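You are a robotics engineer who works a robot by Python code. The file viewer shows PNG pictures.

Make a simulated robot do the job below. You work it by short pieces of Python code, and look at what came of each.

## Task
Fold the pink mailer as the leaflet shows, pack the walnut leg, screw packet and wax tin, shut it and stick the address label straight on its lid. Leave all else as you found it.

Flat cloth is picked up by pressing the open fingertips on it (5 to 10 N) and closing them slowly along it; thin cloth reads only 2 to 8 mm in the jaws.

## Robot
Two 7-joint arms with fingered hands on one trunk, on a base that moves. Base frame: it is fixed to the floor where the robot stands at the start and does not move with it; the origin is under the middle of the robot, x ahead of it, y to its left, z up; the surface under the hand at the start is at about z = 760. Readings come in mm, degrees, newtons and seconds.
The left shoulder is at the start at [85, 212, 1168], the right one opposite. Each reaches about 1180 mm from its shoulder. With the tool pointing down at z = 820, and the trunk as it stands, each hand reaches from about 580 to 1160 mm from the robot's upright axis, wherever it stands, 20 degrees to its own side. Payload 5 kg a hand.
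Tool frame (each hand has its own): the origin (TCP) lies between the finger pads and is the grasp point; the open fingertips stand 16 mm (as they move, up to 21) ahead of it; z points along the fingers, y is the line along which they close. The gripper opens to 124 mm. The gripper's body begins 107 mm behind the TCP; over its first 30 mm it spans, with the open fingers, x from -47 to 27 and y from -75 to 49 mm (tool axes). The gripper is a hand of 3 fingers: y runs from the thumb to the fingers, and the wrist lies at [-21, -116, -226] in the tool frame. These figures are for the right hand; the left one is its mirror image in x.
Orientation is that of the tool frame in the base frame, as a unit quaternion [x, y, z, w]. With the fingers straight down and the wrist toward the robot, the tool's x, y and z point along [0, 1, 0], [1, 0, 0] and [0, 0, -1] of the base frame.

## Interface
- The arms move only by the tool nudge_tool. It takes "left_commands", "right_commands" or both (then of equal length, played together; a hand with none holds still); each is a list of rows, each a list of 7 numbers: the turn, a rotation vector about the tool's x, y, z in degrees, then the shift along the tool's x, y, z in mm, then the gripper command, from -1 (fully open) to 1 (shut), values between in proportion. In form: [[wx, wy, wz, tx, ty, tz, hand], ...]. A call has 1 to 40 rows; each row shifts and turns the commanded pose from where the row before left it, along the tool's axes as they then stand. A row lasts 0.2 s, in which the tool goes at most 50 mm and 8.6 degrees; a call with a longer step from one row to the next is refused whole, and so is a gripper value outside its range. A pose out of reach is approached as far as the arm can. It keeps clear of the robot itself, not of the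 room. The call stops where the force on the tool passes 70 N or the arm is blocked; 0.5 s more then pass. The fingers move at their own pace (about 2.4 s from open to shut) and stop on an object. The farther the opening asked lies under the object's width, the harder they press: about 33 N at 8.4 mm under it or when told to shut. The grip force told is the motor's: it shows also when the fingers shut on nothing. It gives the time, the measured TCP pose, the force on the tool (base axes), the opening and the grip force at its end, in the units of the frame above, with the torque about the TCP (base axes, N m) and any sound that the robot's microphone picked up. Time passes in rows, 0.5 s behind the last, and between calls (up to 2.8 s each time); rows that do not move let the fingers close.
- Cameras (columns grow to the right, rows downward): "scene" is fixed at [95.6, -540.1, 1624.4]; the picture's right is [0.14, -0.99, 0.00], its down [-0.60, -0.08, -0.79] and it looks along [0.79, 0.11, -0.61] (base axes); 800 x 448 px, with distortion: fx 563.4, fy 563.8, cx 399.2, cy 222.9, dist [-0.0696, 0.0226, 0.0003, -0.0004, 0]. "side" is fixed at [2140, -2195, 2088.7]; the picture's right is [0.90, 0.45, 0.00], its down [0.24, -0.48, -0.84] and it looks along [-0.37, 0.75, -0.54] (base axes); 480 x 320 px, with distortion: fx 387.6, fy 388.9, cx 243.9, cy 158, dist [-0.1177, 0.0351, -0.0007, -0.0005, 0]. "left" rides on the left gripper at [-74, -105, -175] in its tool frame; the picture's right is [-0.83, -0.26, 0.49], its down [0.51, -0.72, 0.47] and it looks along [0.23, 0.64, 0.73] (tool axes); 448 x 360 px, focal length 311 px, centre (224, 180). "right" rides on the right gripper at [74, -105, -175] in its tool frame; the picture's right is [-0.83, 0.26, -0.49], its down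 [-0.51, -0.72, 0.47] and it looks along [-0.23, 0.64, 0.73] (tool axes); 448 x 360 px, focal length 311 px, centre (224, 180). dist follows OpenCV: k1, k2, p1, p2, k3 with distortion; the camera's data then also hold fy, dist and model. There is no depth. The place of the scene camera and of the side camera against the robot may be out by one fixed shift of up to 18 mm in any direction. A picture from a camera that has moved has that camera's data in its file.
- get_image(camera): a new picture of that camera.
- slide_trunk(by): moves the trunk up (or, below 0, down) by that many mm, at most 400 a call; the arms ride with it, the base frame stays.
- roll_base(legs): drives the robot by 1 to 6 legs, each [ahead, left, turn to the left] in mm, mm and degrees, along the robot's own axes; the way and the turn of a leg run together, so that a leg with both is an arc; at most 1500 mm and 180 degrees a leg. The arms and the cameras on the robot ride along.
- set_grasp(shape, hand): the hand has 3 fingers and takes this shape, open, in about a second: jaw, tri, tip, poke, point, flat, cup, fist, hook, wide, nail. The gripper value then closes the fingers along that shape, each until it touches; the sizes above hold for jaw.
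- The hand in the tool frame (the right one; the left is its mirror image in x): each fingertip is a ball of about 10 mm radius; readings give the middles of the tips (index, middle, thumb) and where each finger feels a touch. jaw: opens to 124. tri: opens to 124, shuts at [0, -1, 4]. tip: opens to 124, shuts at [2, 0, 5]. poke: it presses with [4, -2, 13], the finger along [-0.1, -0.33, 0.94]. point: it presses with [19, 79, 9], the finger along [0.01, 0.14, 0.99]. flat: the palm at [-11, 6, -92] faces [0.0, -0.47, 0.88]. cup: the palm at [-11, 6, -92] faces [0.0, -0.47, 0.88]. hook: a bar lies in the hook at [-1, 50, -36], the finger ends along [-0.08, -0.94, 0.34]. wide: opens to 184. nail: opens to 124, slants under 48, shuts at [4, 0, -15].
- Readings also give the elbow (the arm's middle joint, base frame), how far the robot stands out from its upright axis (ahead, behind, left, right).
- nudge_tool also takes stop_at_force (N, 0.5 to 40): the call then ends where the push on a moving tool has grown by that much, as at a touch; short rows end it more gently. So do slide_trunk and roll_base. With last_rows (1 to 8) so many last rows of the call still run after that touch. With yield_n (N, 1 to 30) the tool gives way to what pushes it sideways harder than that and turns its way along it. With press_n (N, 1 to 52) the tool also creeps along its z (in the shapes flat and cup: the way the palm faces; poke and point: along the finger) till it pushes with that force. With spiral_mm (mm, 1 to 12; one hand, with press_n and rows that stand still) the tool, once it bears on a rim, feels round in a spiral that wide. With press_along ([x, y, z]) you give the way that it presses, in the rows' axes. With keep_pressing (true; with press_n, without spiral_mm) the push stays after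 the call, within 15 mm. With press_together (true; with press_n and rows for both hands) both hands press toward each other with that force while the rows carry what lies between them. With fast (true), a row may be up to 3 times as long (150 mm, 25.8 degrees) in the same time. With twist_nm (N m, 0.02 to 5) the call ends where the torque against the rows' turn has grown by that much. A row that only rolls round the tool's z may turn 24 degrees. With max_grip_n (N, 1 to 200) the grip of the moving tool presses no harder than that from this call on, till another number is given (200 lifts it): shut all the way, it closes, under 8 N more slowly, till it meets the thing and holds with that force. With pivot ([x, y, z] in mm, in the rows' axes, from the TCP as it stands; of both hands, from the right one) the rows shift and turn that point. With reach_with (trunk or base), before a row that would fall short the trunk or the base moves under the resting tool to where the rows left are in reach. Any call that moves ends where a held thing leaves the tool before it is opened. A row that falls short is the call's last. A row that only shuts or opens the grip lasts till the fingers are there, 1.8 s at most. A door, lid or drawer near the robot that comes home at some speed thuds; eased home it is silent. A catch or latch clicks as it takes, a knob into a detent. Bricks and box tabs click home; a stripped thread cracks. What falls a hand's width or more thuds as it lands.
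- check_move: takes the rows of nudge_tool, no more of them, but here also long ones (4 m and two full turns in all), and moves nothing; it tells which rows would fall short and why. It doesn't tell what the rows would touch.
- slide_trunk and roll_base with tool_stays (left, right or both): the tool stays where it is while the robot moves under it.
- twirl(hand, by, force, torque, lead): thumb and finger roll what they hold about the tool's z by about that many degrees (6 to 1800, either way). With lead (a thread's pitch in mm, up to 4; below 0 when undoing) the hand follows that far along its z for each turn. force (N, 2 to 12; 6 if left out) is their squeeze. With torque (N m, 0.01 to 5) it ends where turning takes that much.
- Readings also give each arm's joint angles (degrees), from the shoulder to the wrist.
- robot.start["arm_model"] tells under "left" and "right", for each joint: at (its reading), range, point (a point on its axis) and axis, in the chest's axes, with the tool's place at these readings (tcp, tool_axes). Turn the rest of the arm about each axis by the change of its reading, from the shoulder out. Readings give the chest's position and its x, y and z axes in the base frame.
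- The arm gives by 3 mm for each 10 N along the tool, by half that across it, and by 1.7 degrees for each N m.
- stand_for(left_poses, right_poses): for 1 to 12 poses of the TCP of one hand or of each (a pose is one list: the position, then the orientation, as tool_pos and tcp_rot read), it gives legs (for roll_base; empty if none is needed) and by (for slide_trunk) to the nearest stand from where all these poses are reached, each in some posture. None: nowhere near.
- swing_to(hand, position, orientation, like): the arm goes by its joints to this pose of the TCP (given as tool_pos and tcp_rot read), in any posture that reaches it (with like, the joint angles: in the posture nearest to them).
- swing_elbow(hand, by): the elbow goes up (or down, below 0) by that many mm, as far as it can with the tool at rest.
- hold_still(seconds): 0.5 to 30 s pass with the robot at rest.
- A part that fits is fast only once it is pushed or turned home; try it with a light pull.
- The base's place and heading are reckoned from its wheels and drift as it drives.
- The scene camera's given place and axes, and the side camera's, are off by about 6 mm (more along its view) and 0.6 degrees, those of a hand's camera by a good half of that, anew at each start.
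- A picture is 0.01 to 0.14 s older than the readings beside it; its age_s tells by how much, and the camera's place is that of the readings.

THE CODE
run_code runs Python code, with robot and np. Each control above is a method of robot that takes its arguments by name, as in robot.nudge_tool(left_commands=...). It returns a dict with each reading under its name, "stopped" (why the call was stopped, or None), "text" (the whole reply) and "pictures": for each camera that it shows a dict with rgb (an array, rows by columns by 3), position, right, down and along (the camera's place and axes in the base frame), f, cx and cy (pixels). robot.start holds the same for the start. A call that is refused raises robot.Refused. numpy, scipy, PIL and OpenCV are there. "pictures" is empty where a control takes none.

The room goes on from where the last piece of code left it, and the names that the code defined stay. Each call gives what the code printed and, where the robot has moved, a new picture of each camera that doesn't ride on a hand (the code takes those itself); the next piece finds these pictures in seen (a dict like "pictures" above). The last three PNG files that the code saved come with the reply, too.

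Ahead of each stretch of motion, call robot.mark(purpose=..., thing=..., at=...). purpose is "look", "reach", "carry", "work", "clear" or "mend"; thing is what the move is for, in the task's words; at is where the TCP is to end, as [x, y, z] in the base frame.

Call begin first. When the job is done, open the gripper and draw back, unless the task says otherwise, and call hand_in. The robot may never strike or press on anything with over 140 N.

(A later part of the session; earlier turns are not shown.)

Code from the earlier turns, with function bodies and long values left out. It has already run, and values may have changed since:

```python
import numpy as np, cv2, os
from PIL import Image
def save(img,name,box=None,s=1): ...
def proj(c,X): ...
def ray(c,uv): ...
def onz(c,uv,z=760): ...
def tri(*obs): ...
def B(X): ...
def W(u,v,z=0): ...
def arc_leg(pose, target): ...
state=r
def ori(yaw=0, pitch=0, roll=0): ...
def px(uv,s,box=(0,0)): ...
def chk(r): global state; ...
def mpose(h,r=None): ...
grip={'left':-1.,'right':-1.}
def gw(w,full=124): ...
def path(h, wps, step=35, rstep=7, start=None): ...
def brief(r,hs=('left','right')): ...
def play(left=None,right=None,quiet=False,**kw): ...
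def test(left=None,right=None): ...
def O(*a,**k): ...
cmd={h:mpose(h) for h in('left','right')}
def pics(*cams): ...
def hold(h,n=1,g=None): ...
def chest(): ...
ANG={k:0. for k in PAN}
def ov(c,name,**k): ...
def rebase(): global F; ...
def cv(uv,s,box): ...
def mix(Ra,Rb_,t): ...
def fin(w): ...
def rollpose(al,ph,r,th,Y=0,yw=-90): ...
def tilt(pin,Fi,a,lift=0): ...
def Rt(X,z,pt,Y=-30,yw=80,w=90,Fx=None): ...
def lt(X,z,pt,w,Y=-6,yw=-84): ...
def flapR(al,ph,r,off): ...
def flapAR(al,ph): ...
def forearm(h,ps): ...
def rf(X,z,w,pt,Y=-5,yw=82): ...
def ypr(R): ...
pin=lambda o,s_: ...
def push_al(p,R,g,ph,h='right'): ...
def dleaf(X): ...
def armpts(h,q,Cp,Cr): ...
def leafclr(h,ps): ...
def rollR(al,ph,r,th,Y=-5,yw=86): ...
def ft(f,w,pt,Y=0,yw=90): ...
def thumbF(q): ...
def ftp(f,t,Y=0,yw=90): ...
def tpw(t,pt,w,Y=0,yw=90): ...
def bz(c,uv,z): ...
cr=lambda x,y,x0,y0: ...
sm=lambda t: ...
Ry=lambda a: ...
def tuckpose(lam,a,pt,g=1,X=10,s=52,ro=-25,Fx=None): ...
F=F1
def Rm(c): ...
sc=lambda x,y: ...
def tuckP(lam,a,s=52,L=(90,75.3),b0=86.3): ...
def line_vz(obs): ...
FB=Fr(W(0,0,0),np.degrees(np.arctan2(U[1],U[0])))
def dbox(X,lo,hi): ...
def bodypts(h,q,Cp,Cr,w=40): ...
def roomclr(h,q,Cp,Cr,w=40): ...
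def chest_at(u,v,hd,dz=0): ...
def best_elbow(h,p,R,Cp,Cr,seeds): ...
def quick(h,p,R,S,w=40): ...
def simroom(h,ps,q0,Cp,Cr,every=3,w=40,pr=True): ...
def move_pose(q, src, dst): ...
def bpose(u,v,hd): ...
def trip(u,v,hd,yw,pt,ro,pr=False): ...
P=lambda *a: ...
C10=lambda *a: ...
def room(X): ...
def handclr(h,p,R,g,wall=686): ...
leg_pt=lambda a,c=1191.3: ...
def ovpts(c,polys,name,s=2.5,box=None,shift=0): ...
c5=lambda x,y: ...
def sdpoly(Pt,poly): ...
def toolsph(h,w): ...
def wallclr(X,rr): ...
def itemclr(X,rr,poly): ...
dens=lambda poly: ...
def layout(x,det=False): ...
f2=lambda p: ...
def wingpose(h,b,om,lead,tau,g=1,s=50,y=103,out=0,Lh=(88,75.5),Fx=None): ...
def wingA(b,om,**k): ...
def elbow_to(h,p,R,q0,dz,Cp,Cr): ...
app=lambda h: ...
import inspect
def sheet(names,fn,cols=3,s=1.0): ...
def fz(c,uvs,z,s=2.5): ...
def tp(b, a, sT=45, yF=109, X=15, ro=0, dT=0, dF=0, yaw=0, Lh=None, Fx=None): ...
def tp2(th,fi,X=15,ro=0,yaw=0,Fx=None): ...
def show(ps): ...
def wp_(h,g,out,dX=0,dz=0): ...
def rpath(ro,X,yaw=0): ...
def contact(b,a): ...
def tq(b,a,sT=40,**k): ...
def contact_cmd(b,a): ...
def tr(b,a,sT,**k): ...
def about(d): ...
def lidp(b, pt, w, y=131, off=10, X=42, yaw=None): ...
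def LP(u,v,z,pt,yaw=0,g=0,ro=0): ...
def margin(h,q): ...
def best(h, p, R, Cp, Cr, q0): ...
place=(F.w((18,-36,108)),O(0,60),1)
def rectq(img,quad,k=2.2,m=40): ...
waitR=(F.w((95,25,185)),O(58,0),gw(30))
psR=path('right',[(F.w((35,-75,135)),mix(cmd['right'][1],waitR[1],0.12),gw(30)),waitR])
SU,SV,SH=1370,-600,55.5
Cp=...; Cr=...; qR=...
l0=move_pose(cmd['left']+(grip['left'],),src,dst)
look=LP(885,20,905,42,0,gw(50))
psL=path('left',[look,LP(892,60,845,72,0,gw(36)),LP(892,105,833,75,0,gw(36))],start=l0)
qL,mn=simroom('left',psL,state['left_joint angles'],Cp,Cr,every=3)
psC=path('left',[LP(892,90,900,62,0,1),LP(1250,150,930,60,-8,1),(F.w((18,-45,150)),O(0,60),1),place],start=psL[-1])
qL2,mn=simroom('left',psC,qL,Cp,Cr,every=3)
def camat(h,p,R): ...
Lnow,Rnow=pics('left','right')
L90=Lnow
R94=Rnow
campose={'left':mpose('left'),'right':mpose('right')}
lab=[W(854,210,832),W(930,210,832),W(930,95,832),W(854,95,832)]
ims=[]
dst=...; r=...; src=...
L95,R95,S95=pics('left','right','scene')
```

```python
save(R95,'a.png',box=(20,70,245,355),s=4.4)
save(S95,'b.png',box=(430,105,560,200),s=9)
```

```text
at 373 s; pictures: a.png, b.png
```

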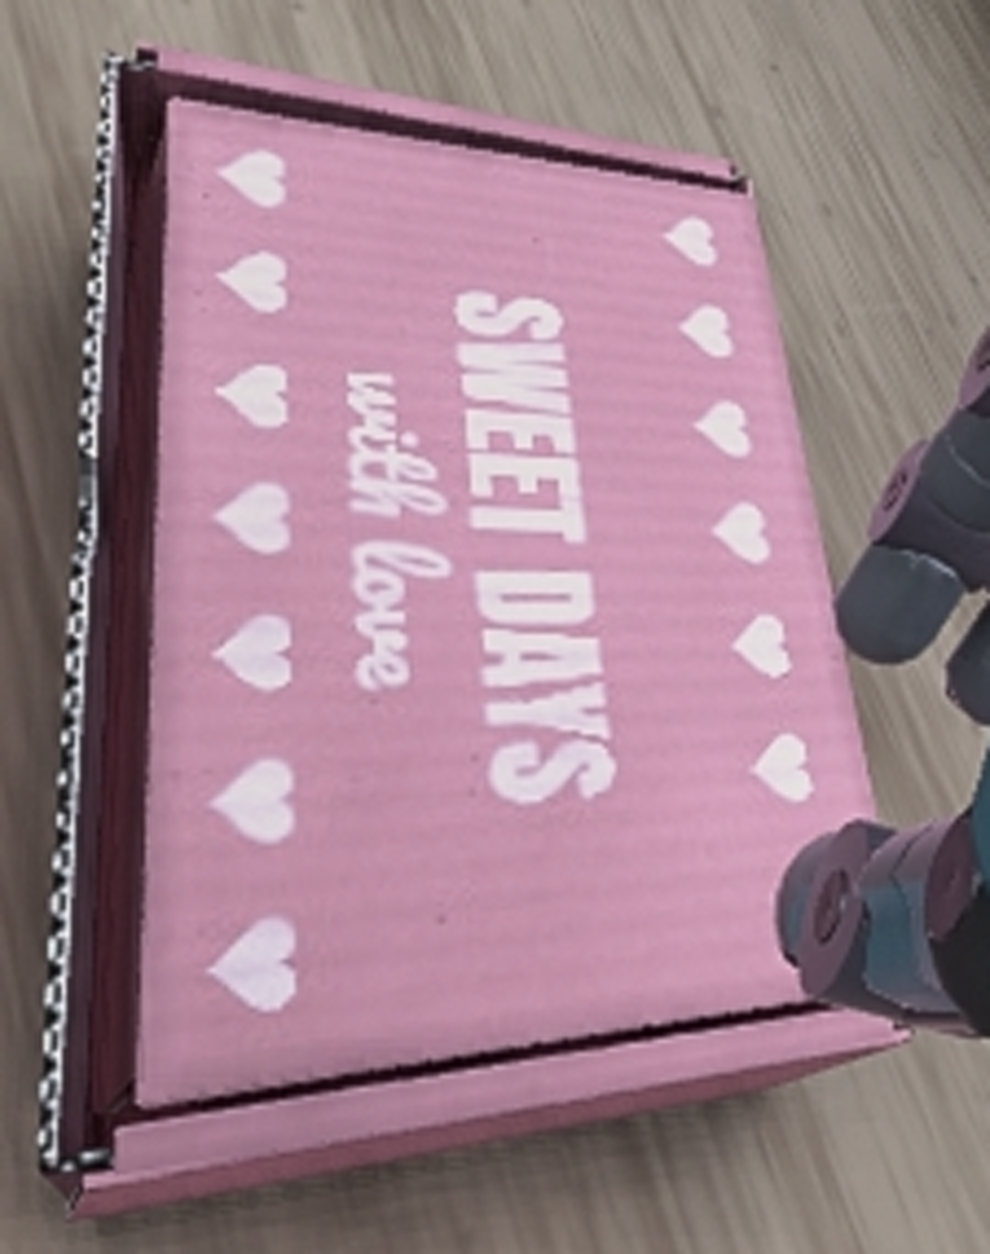

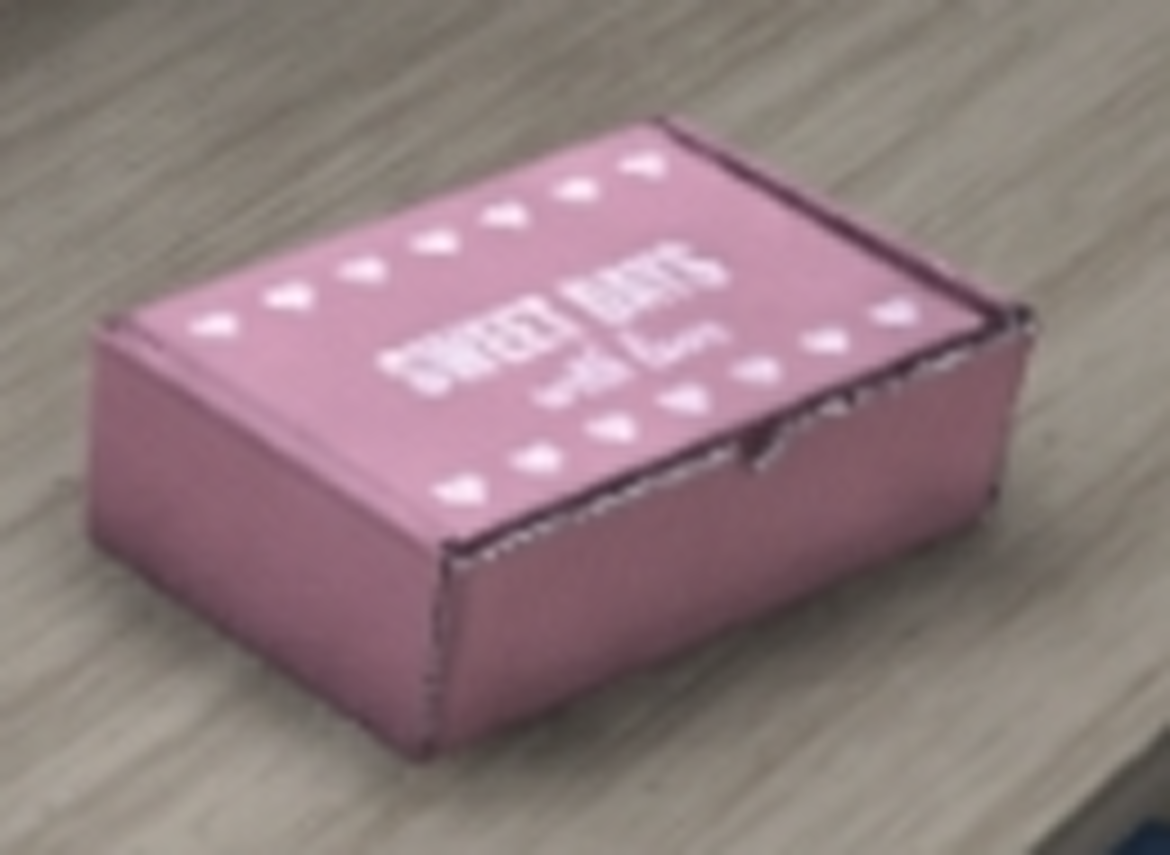

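```python
bx=(20,70,245,355);cv_=lambda u:cv(u,4.4,bx)
print('lid front corners',fz(R95,[cv_((168,98)),cv_((137,1105))],72))
print('lid back',fz(R95,[cv_((752,192)),cv_((872,810))],77))
print('lid sides',fz(R95,[cv_((450,143)),cv_((700,183)),cv_((500,1050)),cv_((790,1000))],75))
print('fw top',fz(R95,[cv_((113,55)),cv_((50,1165))],74))
print('side wall top ends',fz(R95,[cv_((155,58)),cv_((730,168)),cv_((115,1150)),cv_((80,1178)),cv_((908,1030))],77))
print('hearts',fz(R95,[cv_((218,172)),cv_((216,517)),cv_((208,968))],73),fz(R95,[cv_((664,238)),cv_((712,533)),cv_((751,768))],76))
```

```text
lid front corners [[-112.9  -72.3   72. ]
 [ 115.6  -75.9   72. ]]
lid back [[-110.8   82.5   77. ]
 [  78.3   77.8   77. ]]
lid sides [[-111.4   -5.8   75. ]
 [-112.6   66.7   75. ]
 [ 117.3  -14.6   75. ]
 [ 117.4   48.4   75. ]]
fw top [[-121.7  -84.2   74. ]
 [ 122.7  -88.4   74. ]]
side wall top ends [[-120.4  -75.5   77. ]
 [-118.8   76.7   77. ]
 [ 122.6  -79.3   77. ]
 [ 125.8  -84.2   77. ]
 [ 128.2   74.8   77. ]]
hearts [[-91.3 -61.6  73. ]
 [  2.1 -62.8  73. ]
 [ 94.4 -64.9  73. ]] [[-88.9  51.3  76. ]
 [  4.2  49.5  76. ]
 [ 65.5  48.6  76. ]]
at 373 s; pictures: none, as the robot has not moved
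```

```python
ANG.update(x=2.6,y=-2.3,yaw=-0.95);rebase()
look=LP(885,20,905,42,0,gw(50))
psL=path('left',[look],step=40)
print(simroom('left',psL,state['left_joint angles'],*chest(),pr=False));test(left=psL)
robot.mark(purpose='reach',thing='address label',at=look[0].tolist())
r=play(left=psL)
L96,S96=pics('left','scene')
ovpts(L96,[lab],'a.png');save(L96,'b.png',box=(200,170,380,330),s=6)
```

```text
(array([ 56.29104548, 102.24730291, -65.70738356, 127.89025626,
       -45.852096  , -41.58824863, 134.79007033]), {'leaf': 313, 'gus': 391, 'sill': 615, 'wall': 657, 'bench': 207, 'disp': 121})
check(7 rows): every row is in reach
left fingertips at the last pose, as now bent (base frame): [[776.0, -442.0, 920.0], [757.0, -430.0, 922.0], [745.0, -477.0, 882.0]]
left pos [-657.5 -425.5  143.2] cmd [-657.7 -425.8  143. ] rot err 0.2 F [ 0.  -0.1  0.6] w 49.1 gf 0.0 q [56, 102, -66, 128, -46, -42, 135]
right pos [ 93.1  29.3 181.8] cmd [ 92.4  27.9 182.4] rot err 0.0 F [-0.6 -0.2  0.4] w 30.1 gf 0.0 q [110, 49, -78, 71, 101, -60, -30]
at 375 s; pictures: scene, side, a.png, b.png
```

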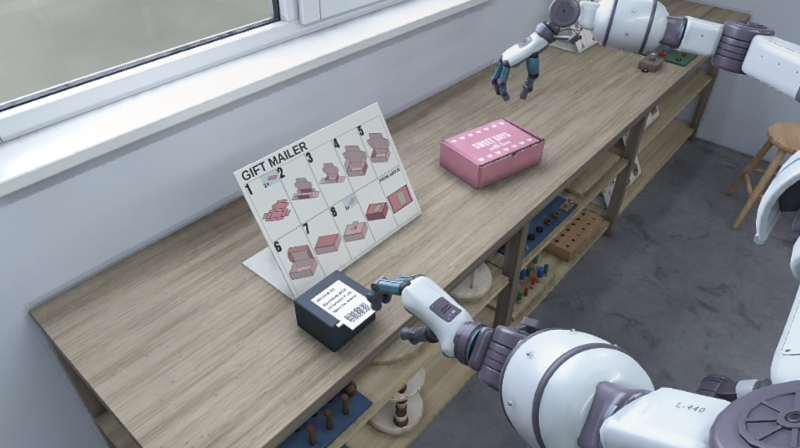

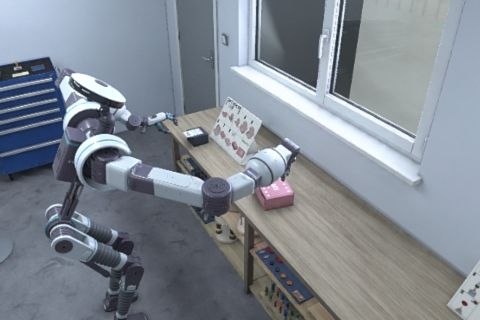

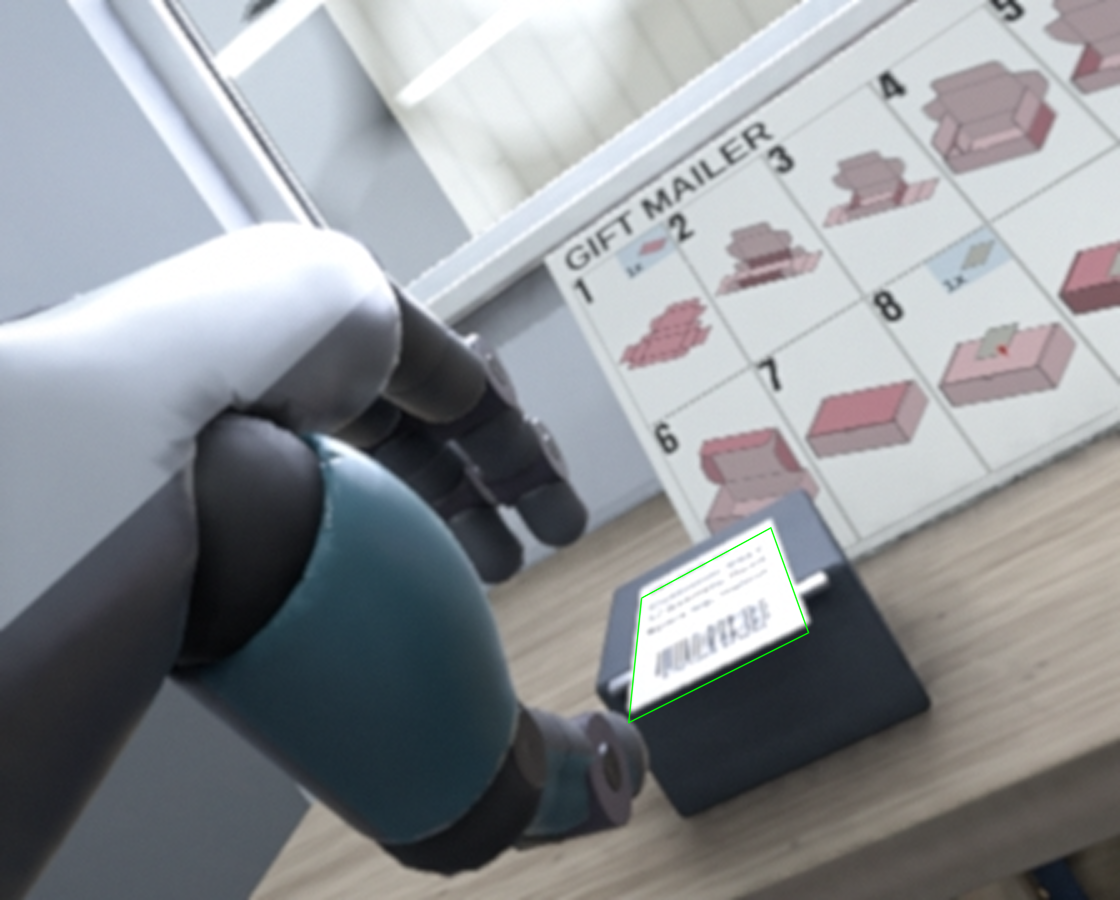

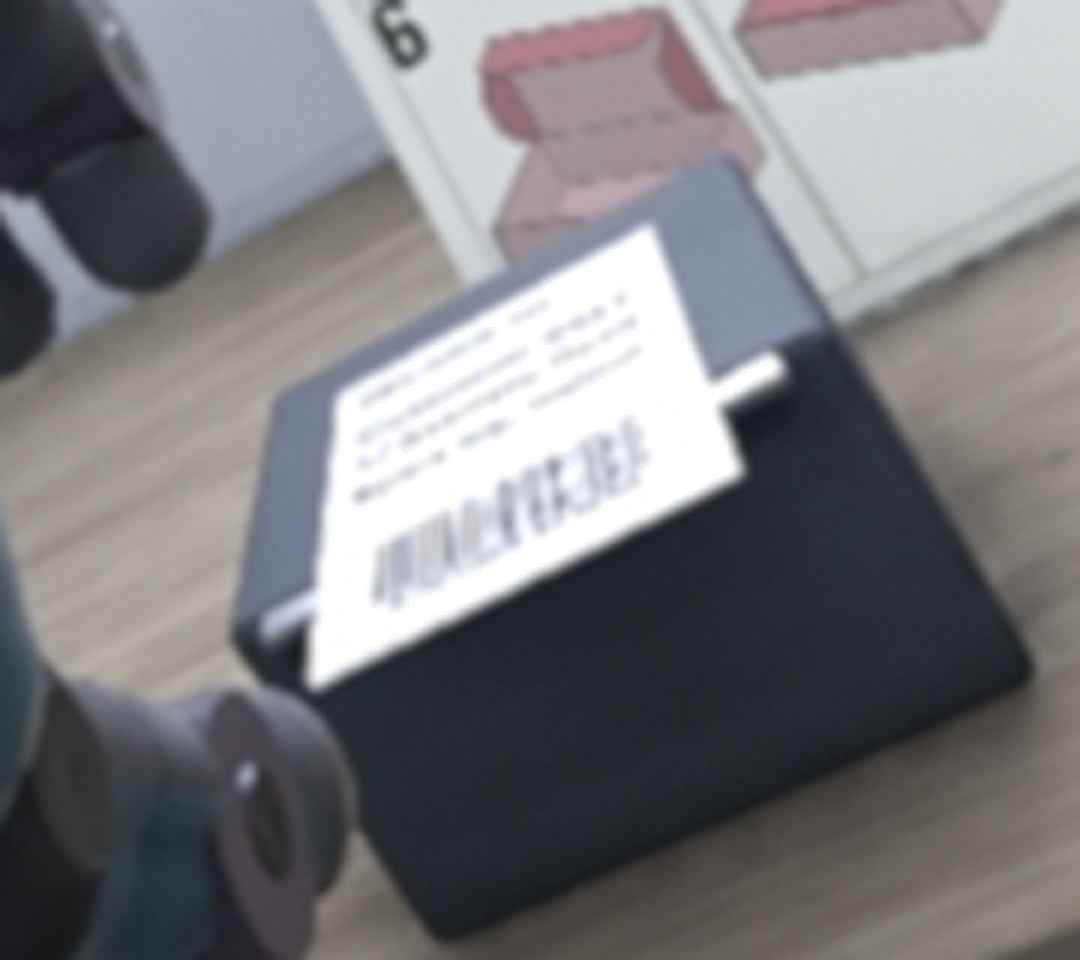

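```python
bx=(200,170,380,330)
def bzf(c,uvs,z): return B(onz(c,np.atleast_2d(np.array(uvs,float)),z)).round(1)
print('bottom',bzf(L96,[px(u,6,bx) for u in[(440,947),(1038,677)]],760).tolist())
for z in(830,833,836):
    print(z,'top',bzf(L96,[px(u,6,bx) for u in[(230,640),(833,322),(727,150),(274,398)]],z).tolist())
    print(z,'label',bzf(L96,[px(u,6,bx) for u in[(340,386),(652,222),(746,472),(307,692)]],z).tolist(),'bar',bzf(L96,[px(u,6,bx) for u in[(266,640),(788,378)]],z).tolist())
```

```text
bottom [[834.7, 133.0, 760.0], [952.5, 132.5, 760.0]]
830 top [[832.8, 137.6, 830.0], [954.4, 139.6, 830.0], [953.2, 246.8, 830.0], [832.4, 248.0, 830.0]]
830 label [[851.9, 232.5, 830.0], [931.9, 228.5, 830.0], [931.8, 105.6, 830.0], [851.7, 105.9, 830.0]] bar [[841.3, 130.6, 830.0], [943.7, 128.3, 830.0]]
833 top [[835.5, 130.9, 833.0], [954.5, 132.9, 833.0], [953.3, 237.7, 833.0], [835.2, 238.9, 833.0]]
833 label [[854.2, 223.7, 833.0], [932.5, 219.8, 833.0], [932.4, 99.5, 833.0], [854.1, 99.8, 833.0]] bar [[843.9, 124.0, 833.0], [944.0, 121.8, 833.0]]
836 top [[838.3, 124.1, 836.0], [954.6, 126.1, 836.0], [953.4, 228.6, 836.0], [837.9, 229.8, 836.0]]
836 label [[856.5, 214.9, 836.0], [933.0, 211.1, 836.0], [933.0, 93.5, 836.0], [856.4, 93.8, 836.0]] bar [[846.4, 117.4, 836.0], [944.3, 115.3, 836.0]]
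at 375 s; pictures: none, as the robot has not moved
```

```python
UL=893.5
pre=LP(UL-3,68,846,68,0,gw(36))
psL=path('left',[pre],step=25,rstep=6)
robot.mark(purpose='reach',thing='address label',at=pre[0].tolist())
r=play(left=psL)
L97,S97=pics('left','scene')
lab=[W(854.5,219,833.5),W(932.6,219,833.5),W(932.6,99,833.5),W(854.5,99,833.5)]
ovpts(L97,[lab],'a.png',s=5,box=(160,160,380,340));print(B(L97['position']),B(mpose('left')[0]))
```

```text
left pos [-663.9 -378.8   83.6] cmd [-663.5 -377.8   84. ] rot err 0.4 F [ 0.8  0.2 -0.5] w 35.8 gf 0.1 q [53, 84, -72, 111, -77, -67, 149]
right pos [ 93.   29.2 182.1] cmd [ 92.4  27.9 182.4] rot err 0.0 F [-0.2 -0.1 -1. ] w 30.1 gf 0.1 q [110, 49, -78, 71, 101, -60, -30]
[ 962.91819629 -131.55805462  818.70700601] [889.88349619  67.15037752 845.6       ]
at 377 s; pictures: scene, side, a.png
```

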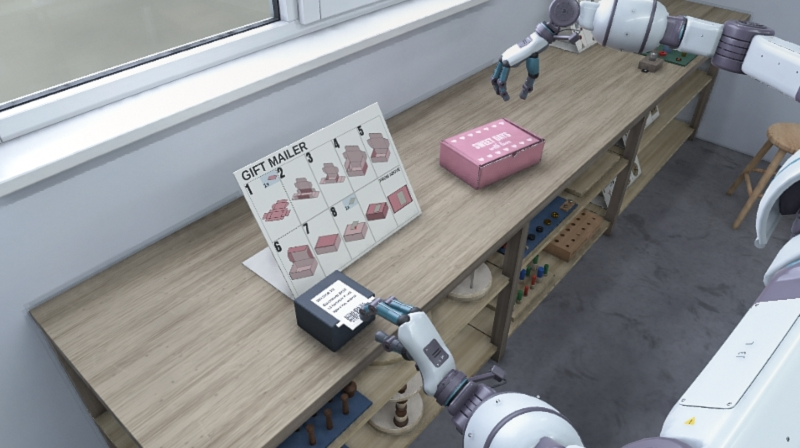

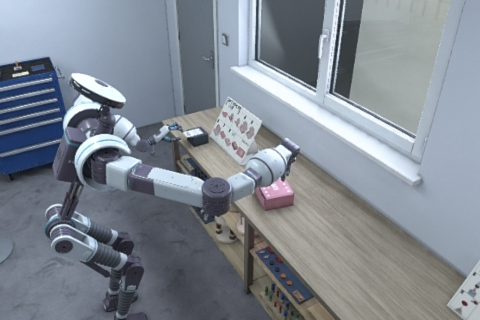

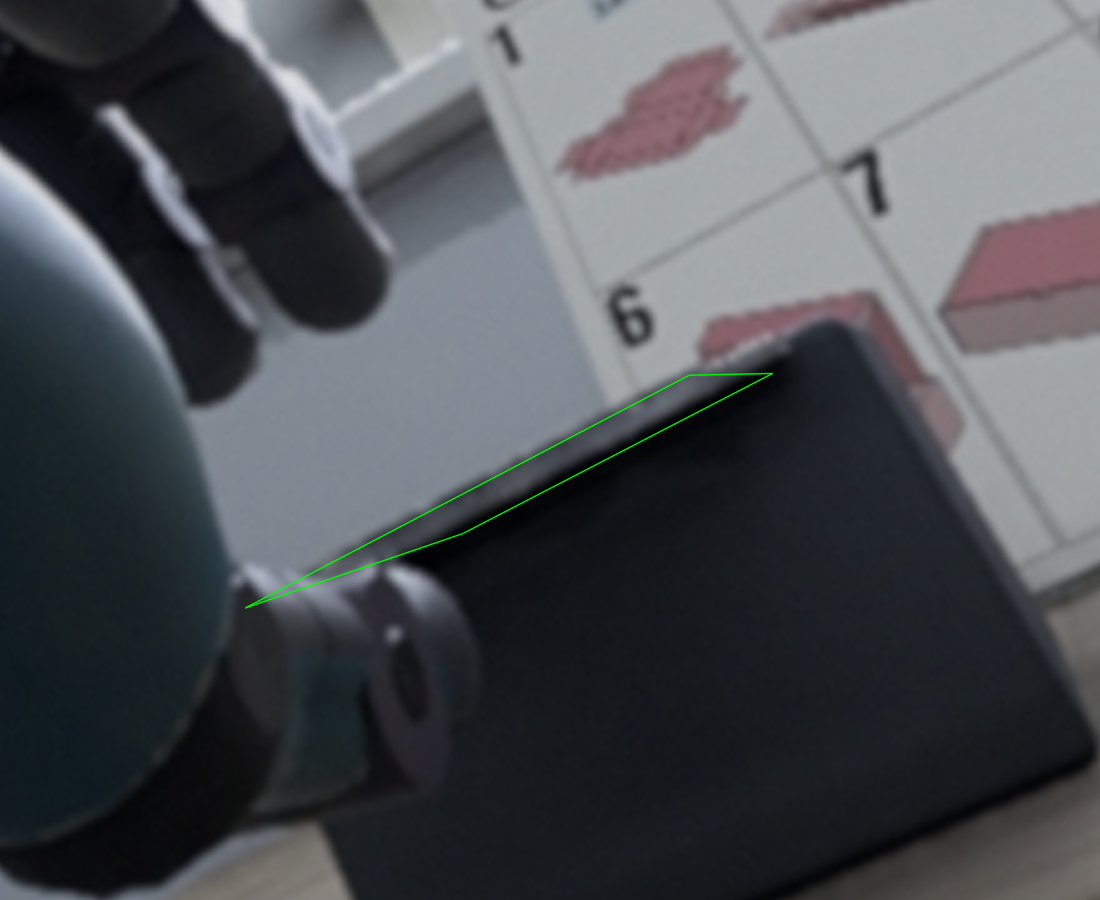

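```python
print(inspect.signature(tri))
def tri2(a,ua,b,ub):
    A_=np.zeros((3,3));y=np.zeros(3)
    for c,u in((a,ua),(b,ub)):
        d=ray(c,u)[0];d=d/np.linalg.norm(d);M=np.eye(3)-np.outer(d,d);A_+=M;y+=M@c['position']
    return np.linalg.solve(A_,y)
print(B(tri2(L96,px((746,472),6,(200,170,380,330)),L97,px((700,360),5,(160,160,380,340)))))
gp=LP(UL+2,106.5,835.8,82,0,gw(26))
psL=path('left',[LP(UL+1,85,837,80,0,gw(26)),gp],step=12,rstep=5)
print(simroom('left',psL,state['left_joint angles'],*chest(),pr=False));test(left=psL)
robot.mark(purpose='reach',thing='address label',at=gp[0].tolist())
r=play(left=psL)
L98,S98=pics('left','scene');print(B(mpose('left')[0]),B(mpose('left')[0]+np.array(state['left_fingertips'])@mpose('left')[1].T).round(1))
ovpts(L98,[lab],'a.png',s=5,box=(130,160,350,340));save(S98,'b.png',box=(280,255,420,370),s=8)
```

```text
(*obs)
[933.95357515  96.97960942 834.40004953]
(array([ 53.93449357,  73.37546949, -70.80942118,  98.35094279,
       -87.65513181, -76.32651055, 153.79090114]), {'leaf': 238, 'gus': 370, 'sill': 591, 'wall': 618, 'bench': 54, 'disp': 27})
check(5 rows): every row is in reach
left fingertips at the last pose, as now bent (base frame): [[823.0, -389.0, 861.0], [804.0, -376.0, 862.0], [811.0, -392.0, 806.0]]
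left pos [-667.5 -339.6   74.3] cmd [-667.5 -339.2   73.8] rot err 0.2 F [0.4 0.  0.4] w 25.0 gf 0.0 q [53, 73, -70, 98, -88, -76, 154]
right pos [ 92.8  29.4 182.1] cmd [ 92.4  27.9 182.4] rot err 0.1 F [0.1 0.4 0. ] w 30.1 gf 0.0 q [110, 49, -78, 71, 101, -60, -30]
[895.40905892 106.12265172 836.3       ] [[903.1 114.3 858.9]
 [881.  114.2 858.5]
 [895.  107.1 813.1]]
at 378 s; pictures: scene, side, a.png, b.png
```

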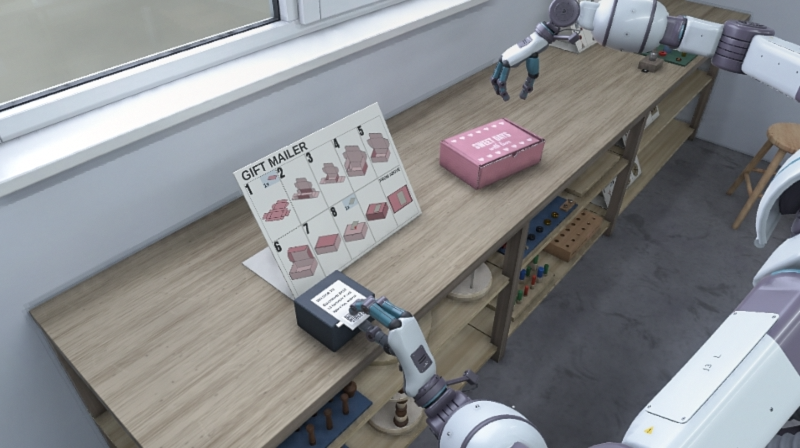

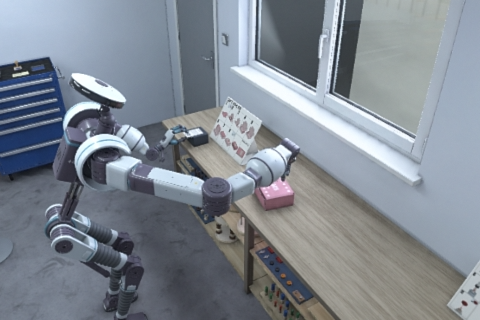

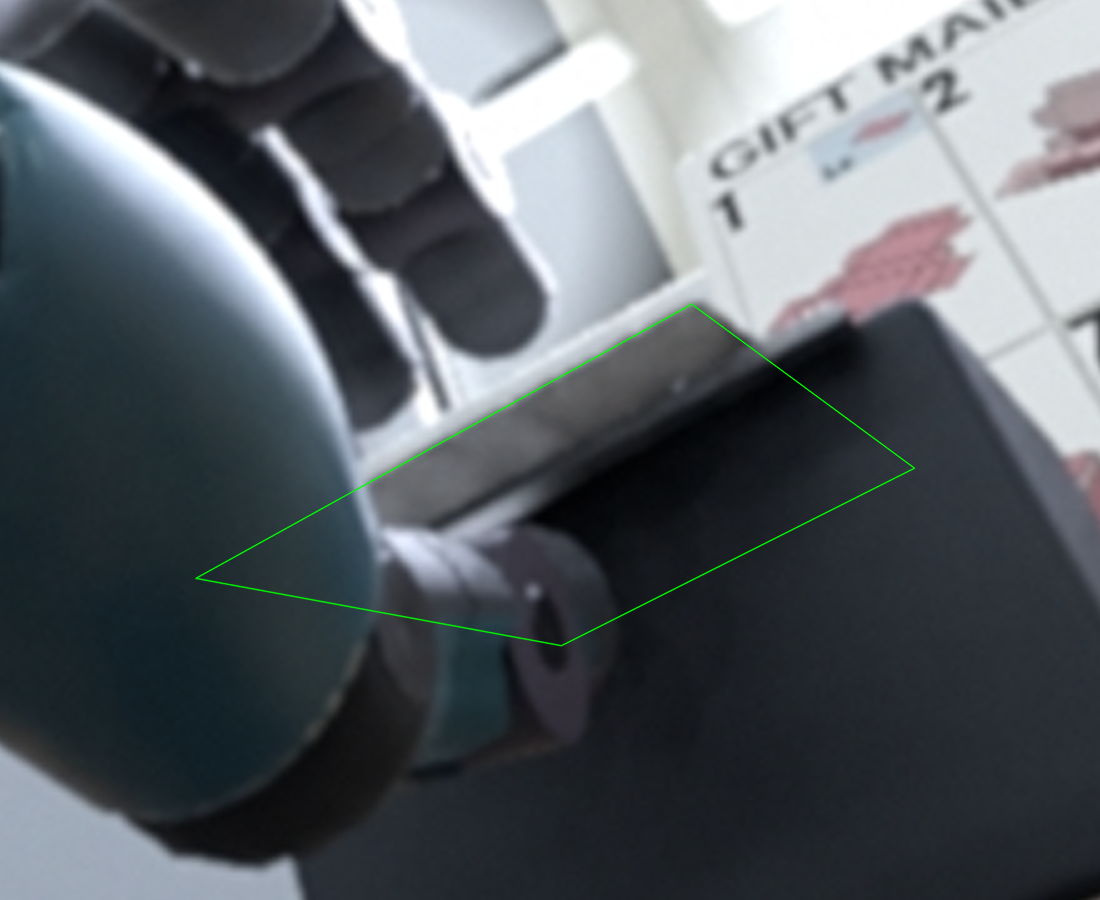

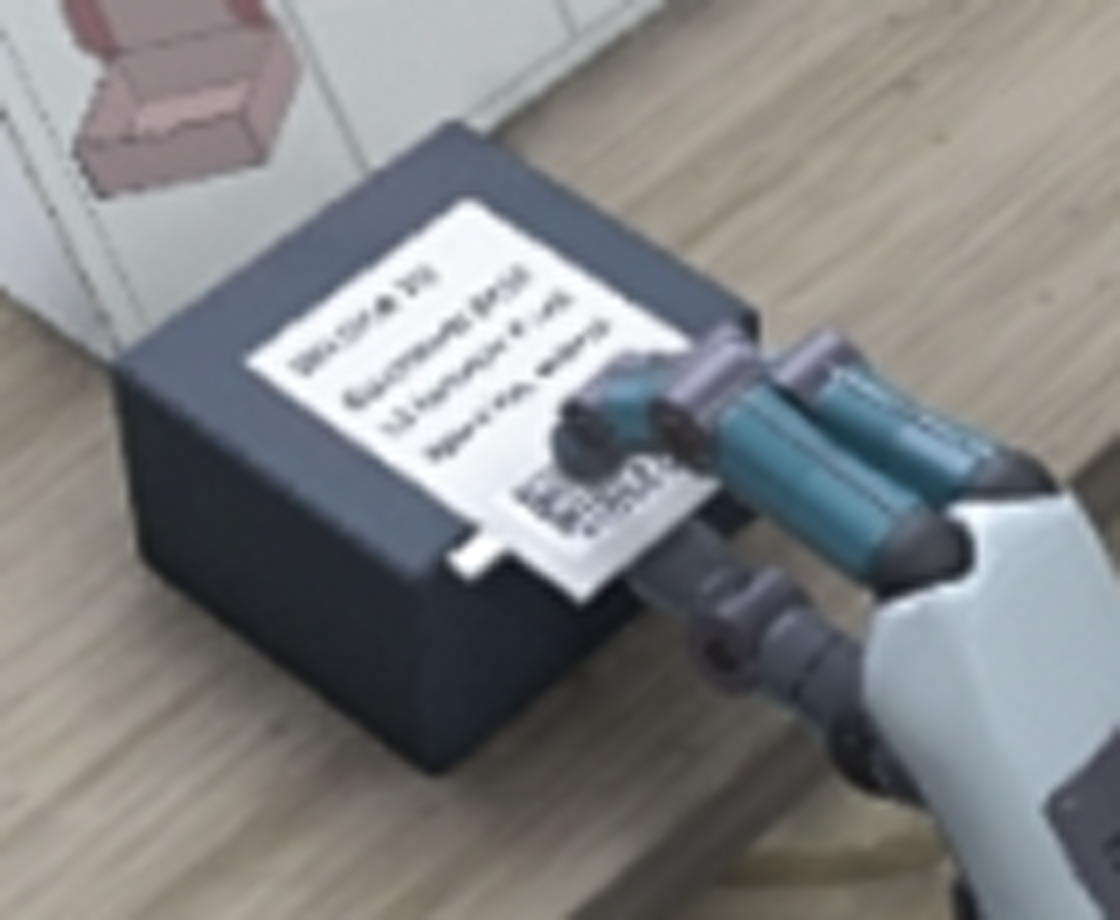

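```python
robot.mark(purpose='reach',thing='address label',at=gp[0].tolist())
r=play(left=hold('left',2,1),max_grip_n=12)
L99,S99=pics('left','scene');print(B(mpose('left')[0]),B(mpose('left')[0]+np.array(state['left_fingertips'])@mpose('left')[1].T).round(1),state['left_fingertips'])
ovpts(L99,[lab],'a.png',s=5,box=(130,160,350,340));save(S99,'b.png',box=(280,255,420,370),s=8)
```

```text
>> left_touch: [[-7.8, 0.1, 5.7], [15.6, 0.5, 5.6], [0.3, -0.8, 2.5]]
left pos [-668.2 -338.8   73.7] cmd [-667.5 -339.2   73.8] rot err 0.2 F [0.1 1.  1.5] w 0.2 gf 12.0 q [53, 73, -70, 98, -88, -76, 154]
right pos [ 93.   29.3 182. ] cmd [ 92.4  27.9 182.4] rot err 0.0 F [-0.6 -0.9  0.5] w 30.1 gf 0.1 q [110, 49, -78, 71, 101, -60, -30]
[894.90236849 107.10411227 835.7       ] [[903.1 112.8 841.8]
 [878.8 113.1 843.6]
 [894.9 108.7 826. ]] [[-8.2, 6.9, 4.8], [16.1, 8.6, 4.8], [0.0, -9.4, 3.0]]
at 380 s; pictures: scene, side, a.png, b.png
```

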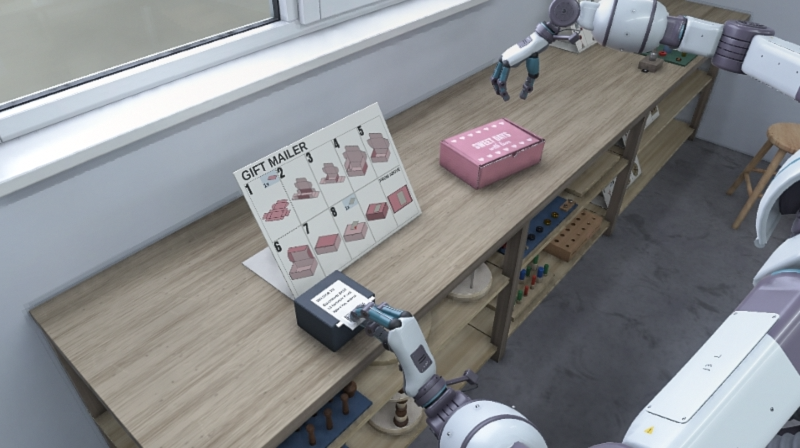

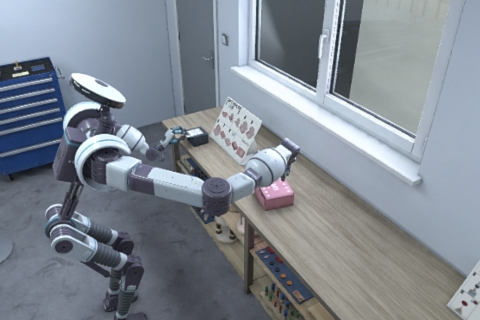

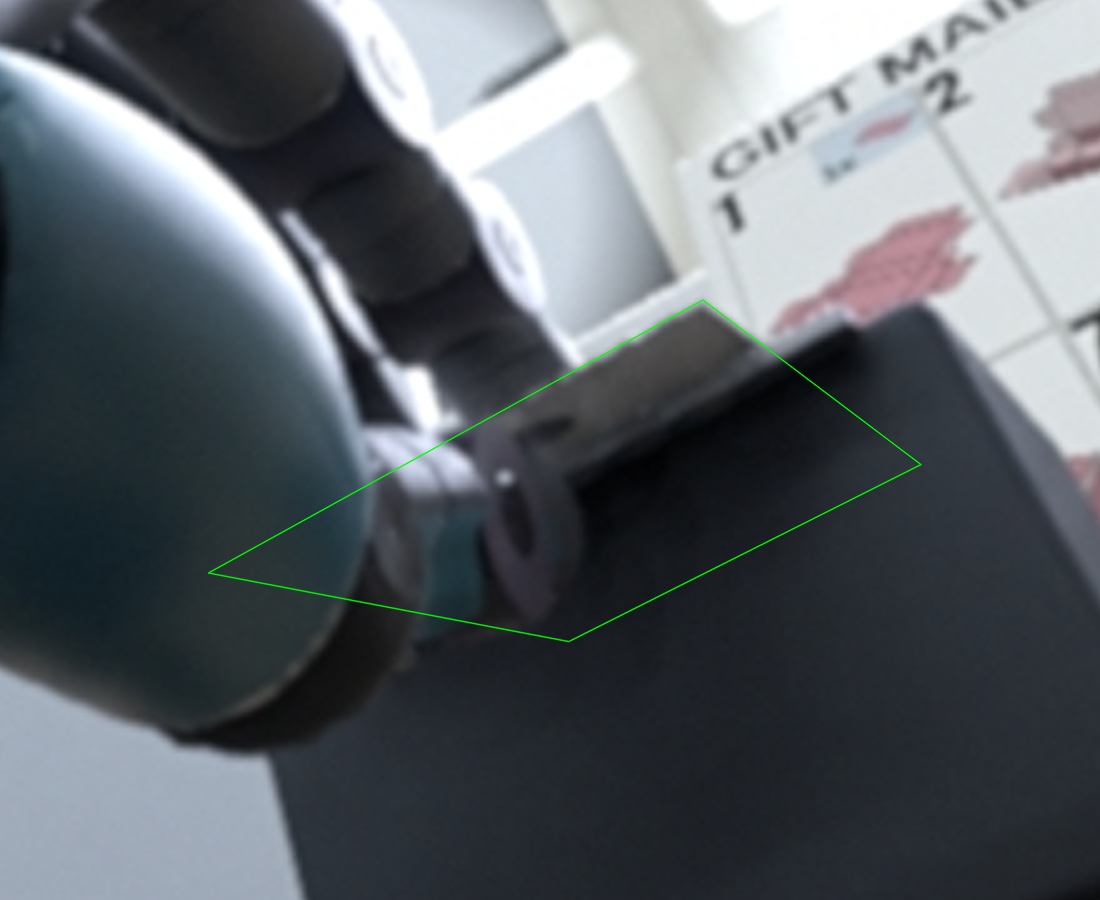

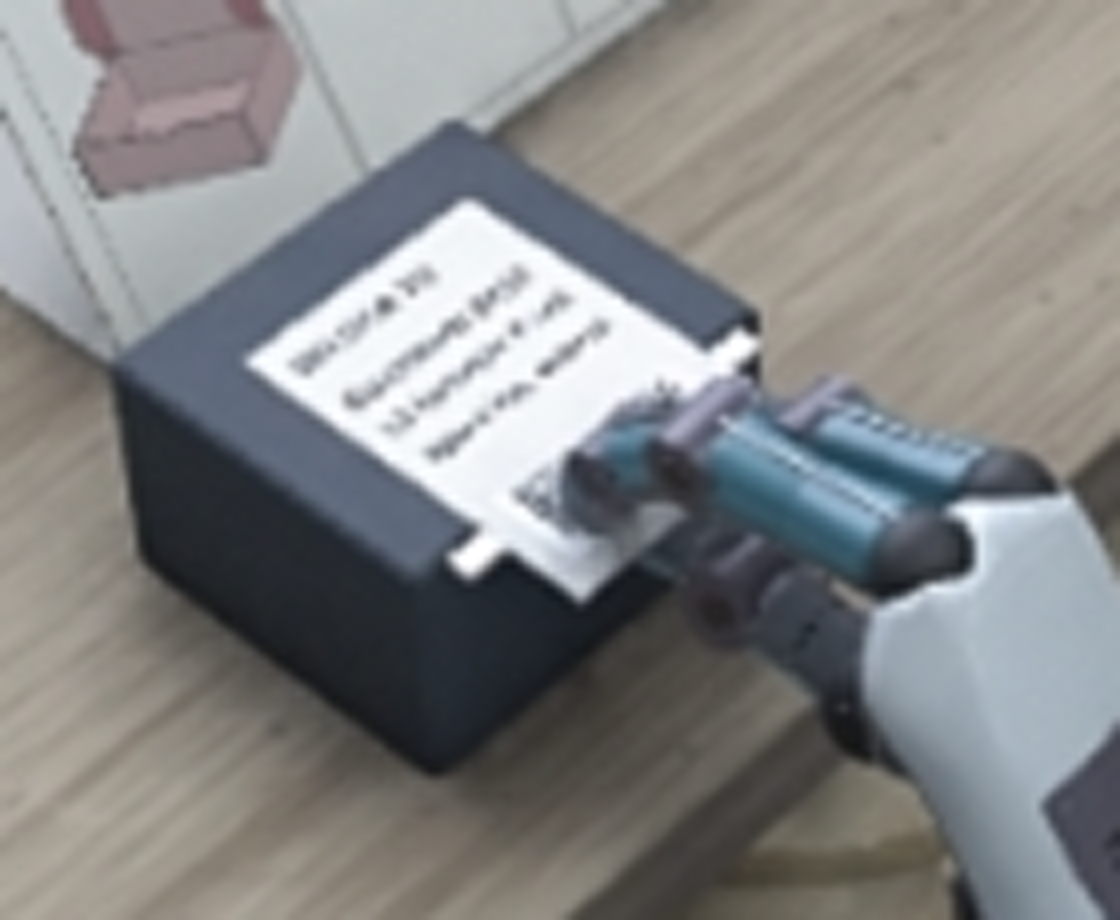

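```python
def PL(dv,dz,pt,u=UL+2):
    R=FB.R@ori(0,pt);pin=gp[0]+gp[1]@np.array([0,-0.5,4.]);return (pin+FB.R@np.array([u-UL-2,dv,dz])-R@np.array([0,-0.5,4.]),R,1)
psL=[PL(0.3,4,79),PL(1,9,75),PL(2,15,71),PL(3.5,21,68),PL(5,27,66)]
robot.mark(purpose='work',thing='address label',at=psL[-1][0].tolist())
r=play(left=psL,stop_at_force=8,max_grip_n=12)
L100,S100,D100=pics('left','scene','side');print(B(mpose('left')[0]),state['left_fingertips'])
ovpts(L100,[lab],'a.png',s=5,box=(130,160,350,340));save(S100,'b.png',box=(280,255,420,370),s=8);save(D100,'c.png',box=(150,105,235,160),s=12)
```

```text
>> left_touch: [[-7.4, -1.4, 4.1], [11.1, -1.6, 3.9], [0.3, -1.1, 4.5]]
left pos [-671.  -333.6  101.2] cmd [-668.8 -333.9  101.8] rot err 0.4 F [2.3 0.5 0.6] w 0.2 gf 12.3 q [55, 82, -68, 110, -73, -60, 147]
right pos [ 92.9  29.3 182. ] cmd [ 92.4  27.9 182.4] rot err 0.1 F [-0.2 -0.2 -0.7] w 30.1 gf 0.2 q [110, 49, -78, 71, 101, -60, -30]
[893.41159529 112.79424366 863.2       ] [[-7.7, 5.4, 5.2], [15.5, 5.4, 3.9], [-0.5, -9.4, 3.0]]
at 381 s; pictures: scene, side, a.png, b.png, c.png
```

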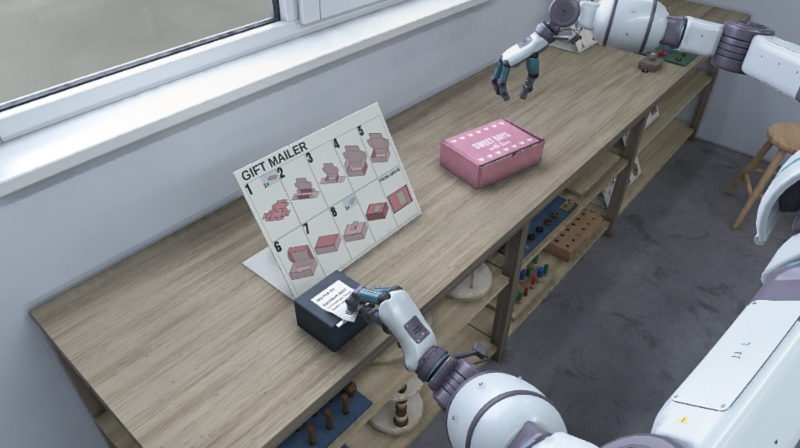

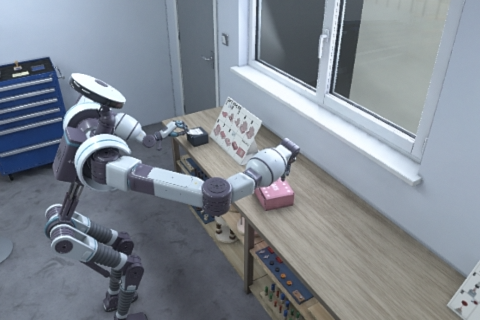

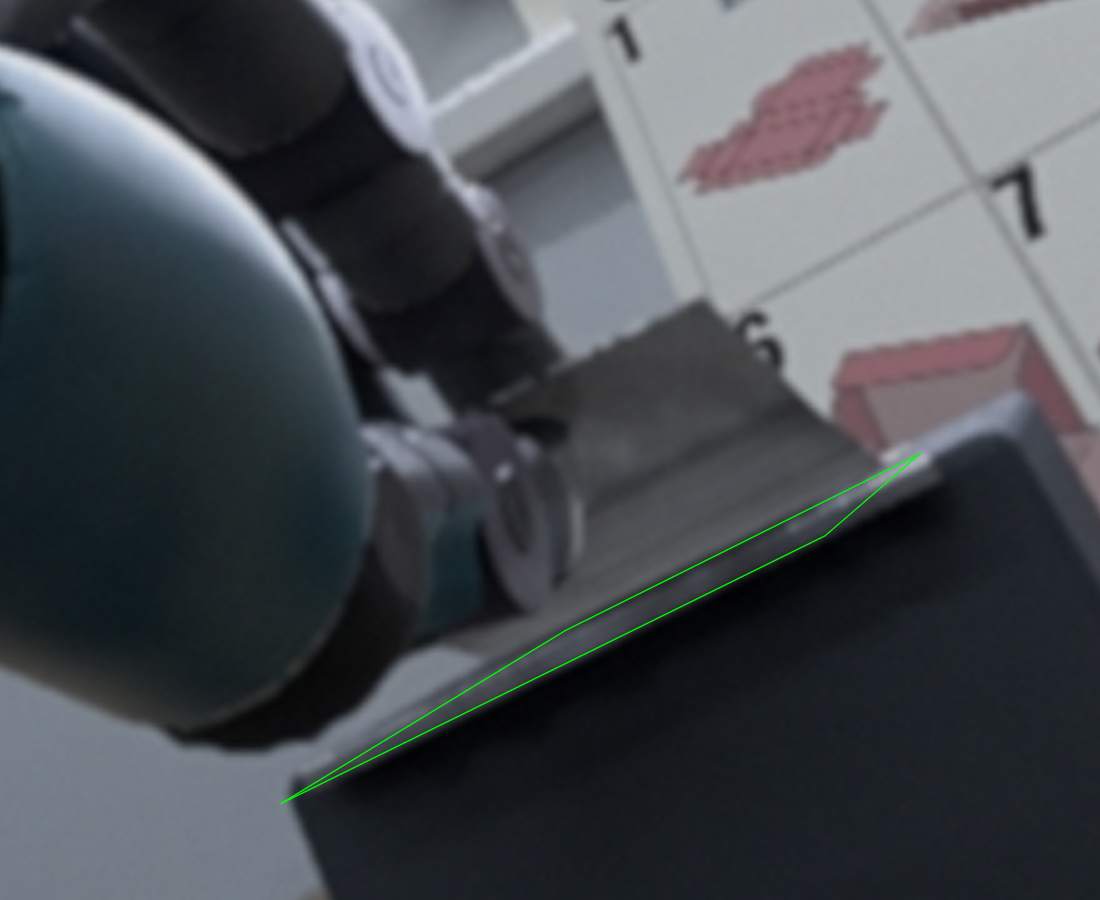

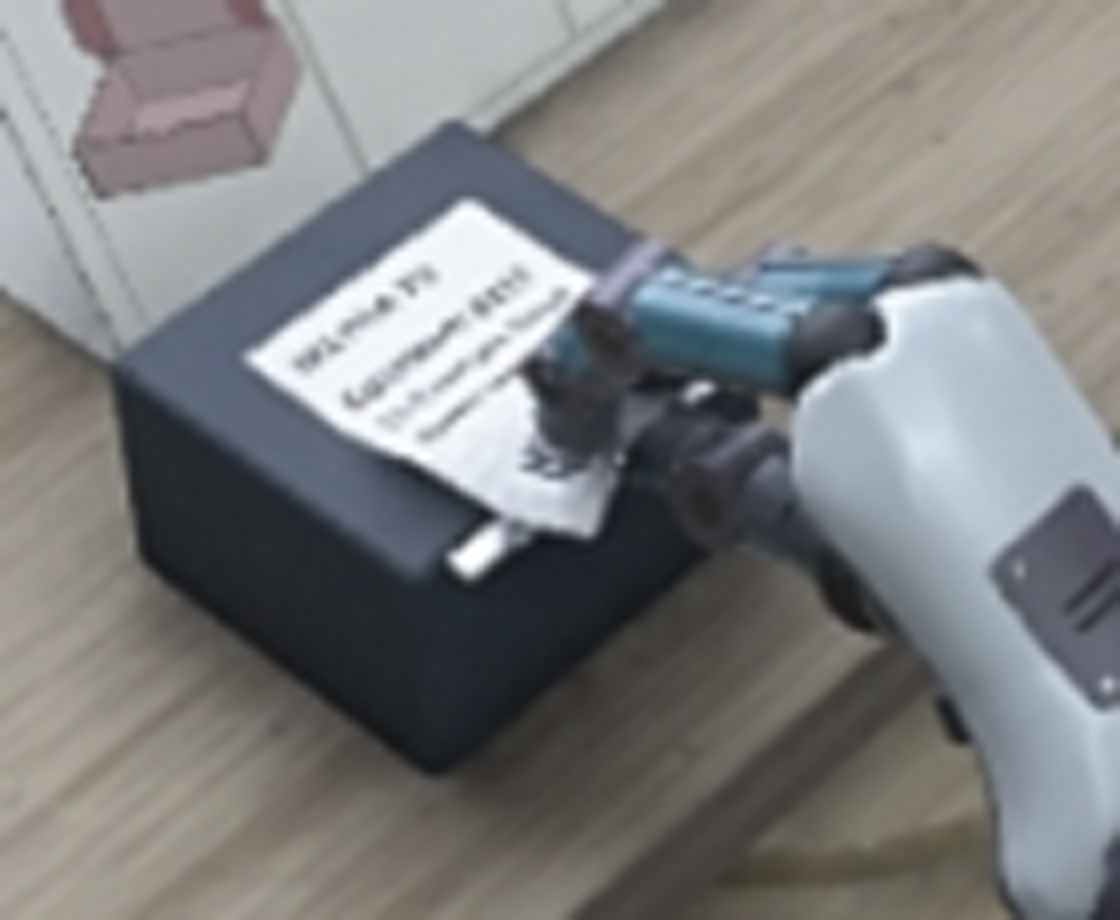

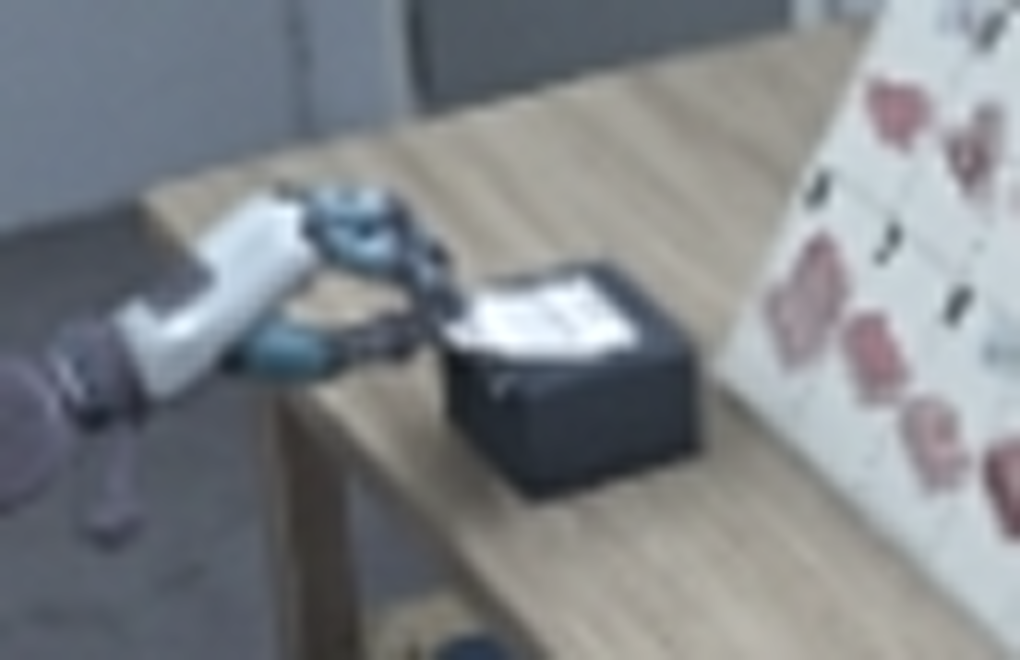

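```python
psL=[PL(7,35,64),PL(9.5,43,62),PL(12,51,62),PL(14,60,62),PL(15,70,63),PL(15,82,65),PL(14,95,68)]
robot.mark(purpose='work',thing='address label',at=psL[-1][0].tolist())
r=play(left=psL,stop_at_force=8,max_grip_n=12)
L101,S101,D101=pics('left','scene','side');print(B(mpose('left')[0]),state['left_fingertips'])
save(L101,'a.png',s=4,box=(130,135,400,360));save(S101,'b.png',box=(280,235,420,360),s=8);save(D101,'c.png',box=(150,95,235,160),s=12)
```

```text
>> left_touch: [[-6.8, -1.7, 4.1], [11.6, 1.8, 3.5], [-2.8, -0.9, 4.0]]
left pos [-671.3 -326.2  168.8] cmd [-670.8 -325.2  169.7] rot err 0.3 F [ 0.2 -0.4 -0.5] w 0.2 gf 8.5 q [57, 86, -64, 114, -69, -58, 144]
right pos [ 92.9  29.3 182.1] cmd [ 92.4  27.9 182.4] rot err 0.0 F [-0.1 -0.6  0.1] w 30.1 gf 0.0 q [110, 49, -78, 71, 101, -60, -30]
[894.81147378 120.08878547 930.8       ] [[-8.9, 5.9, 5.1], [15.3, 8.6, 4.8], [-0.5, -9.4, 3.0]]
at 385 s; pictures: scene, side, a.png, b.png, c.png
```

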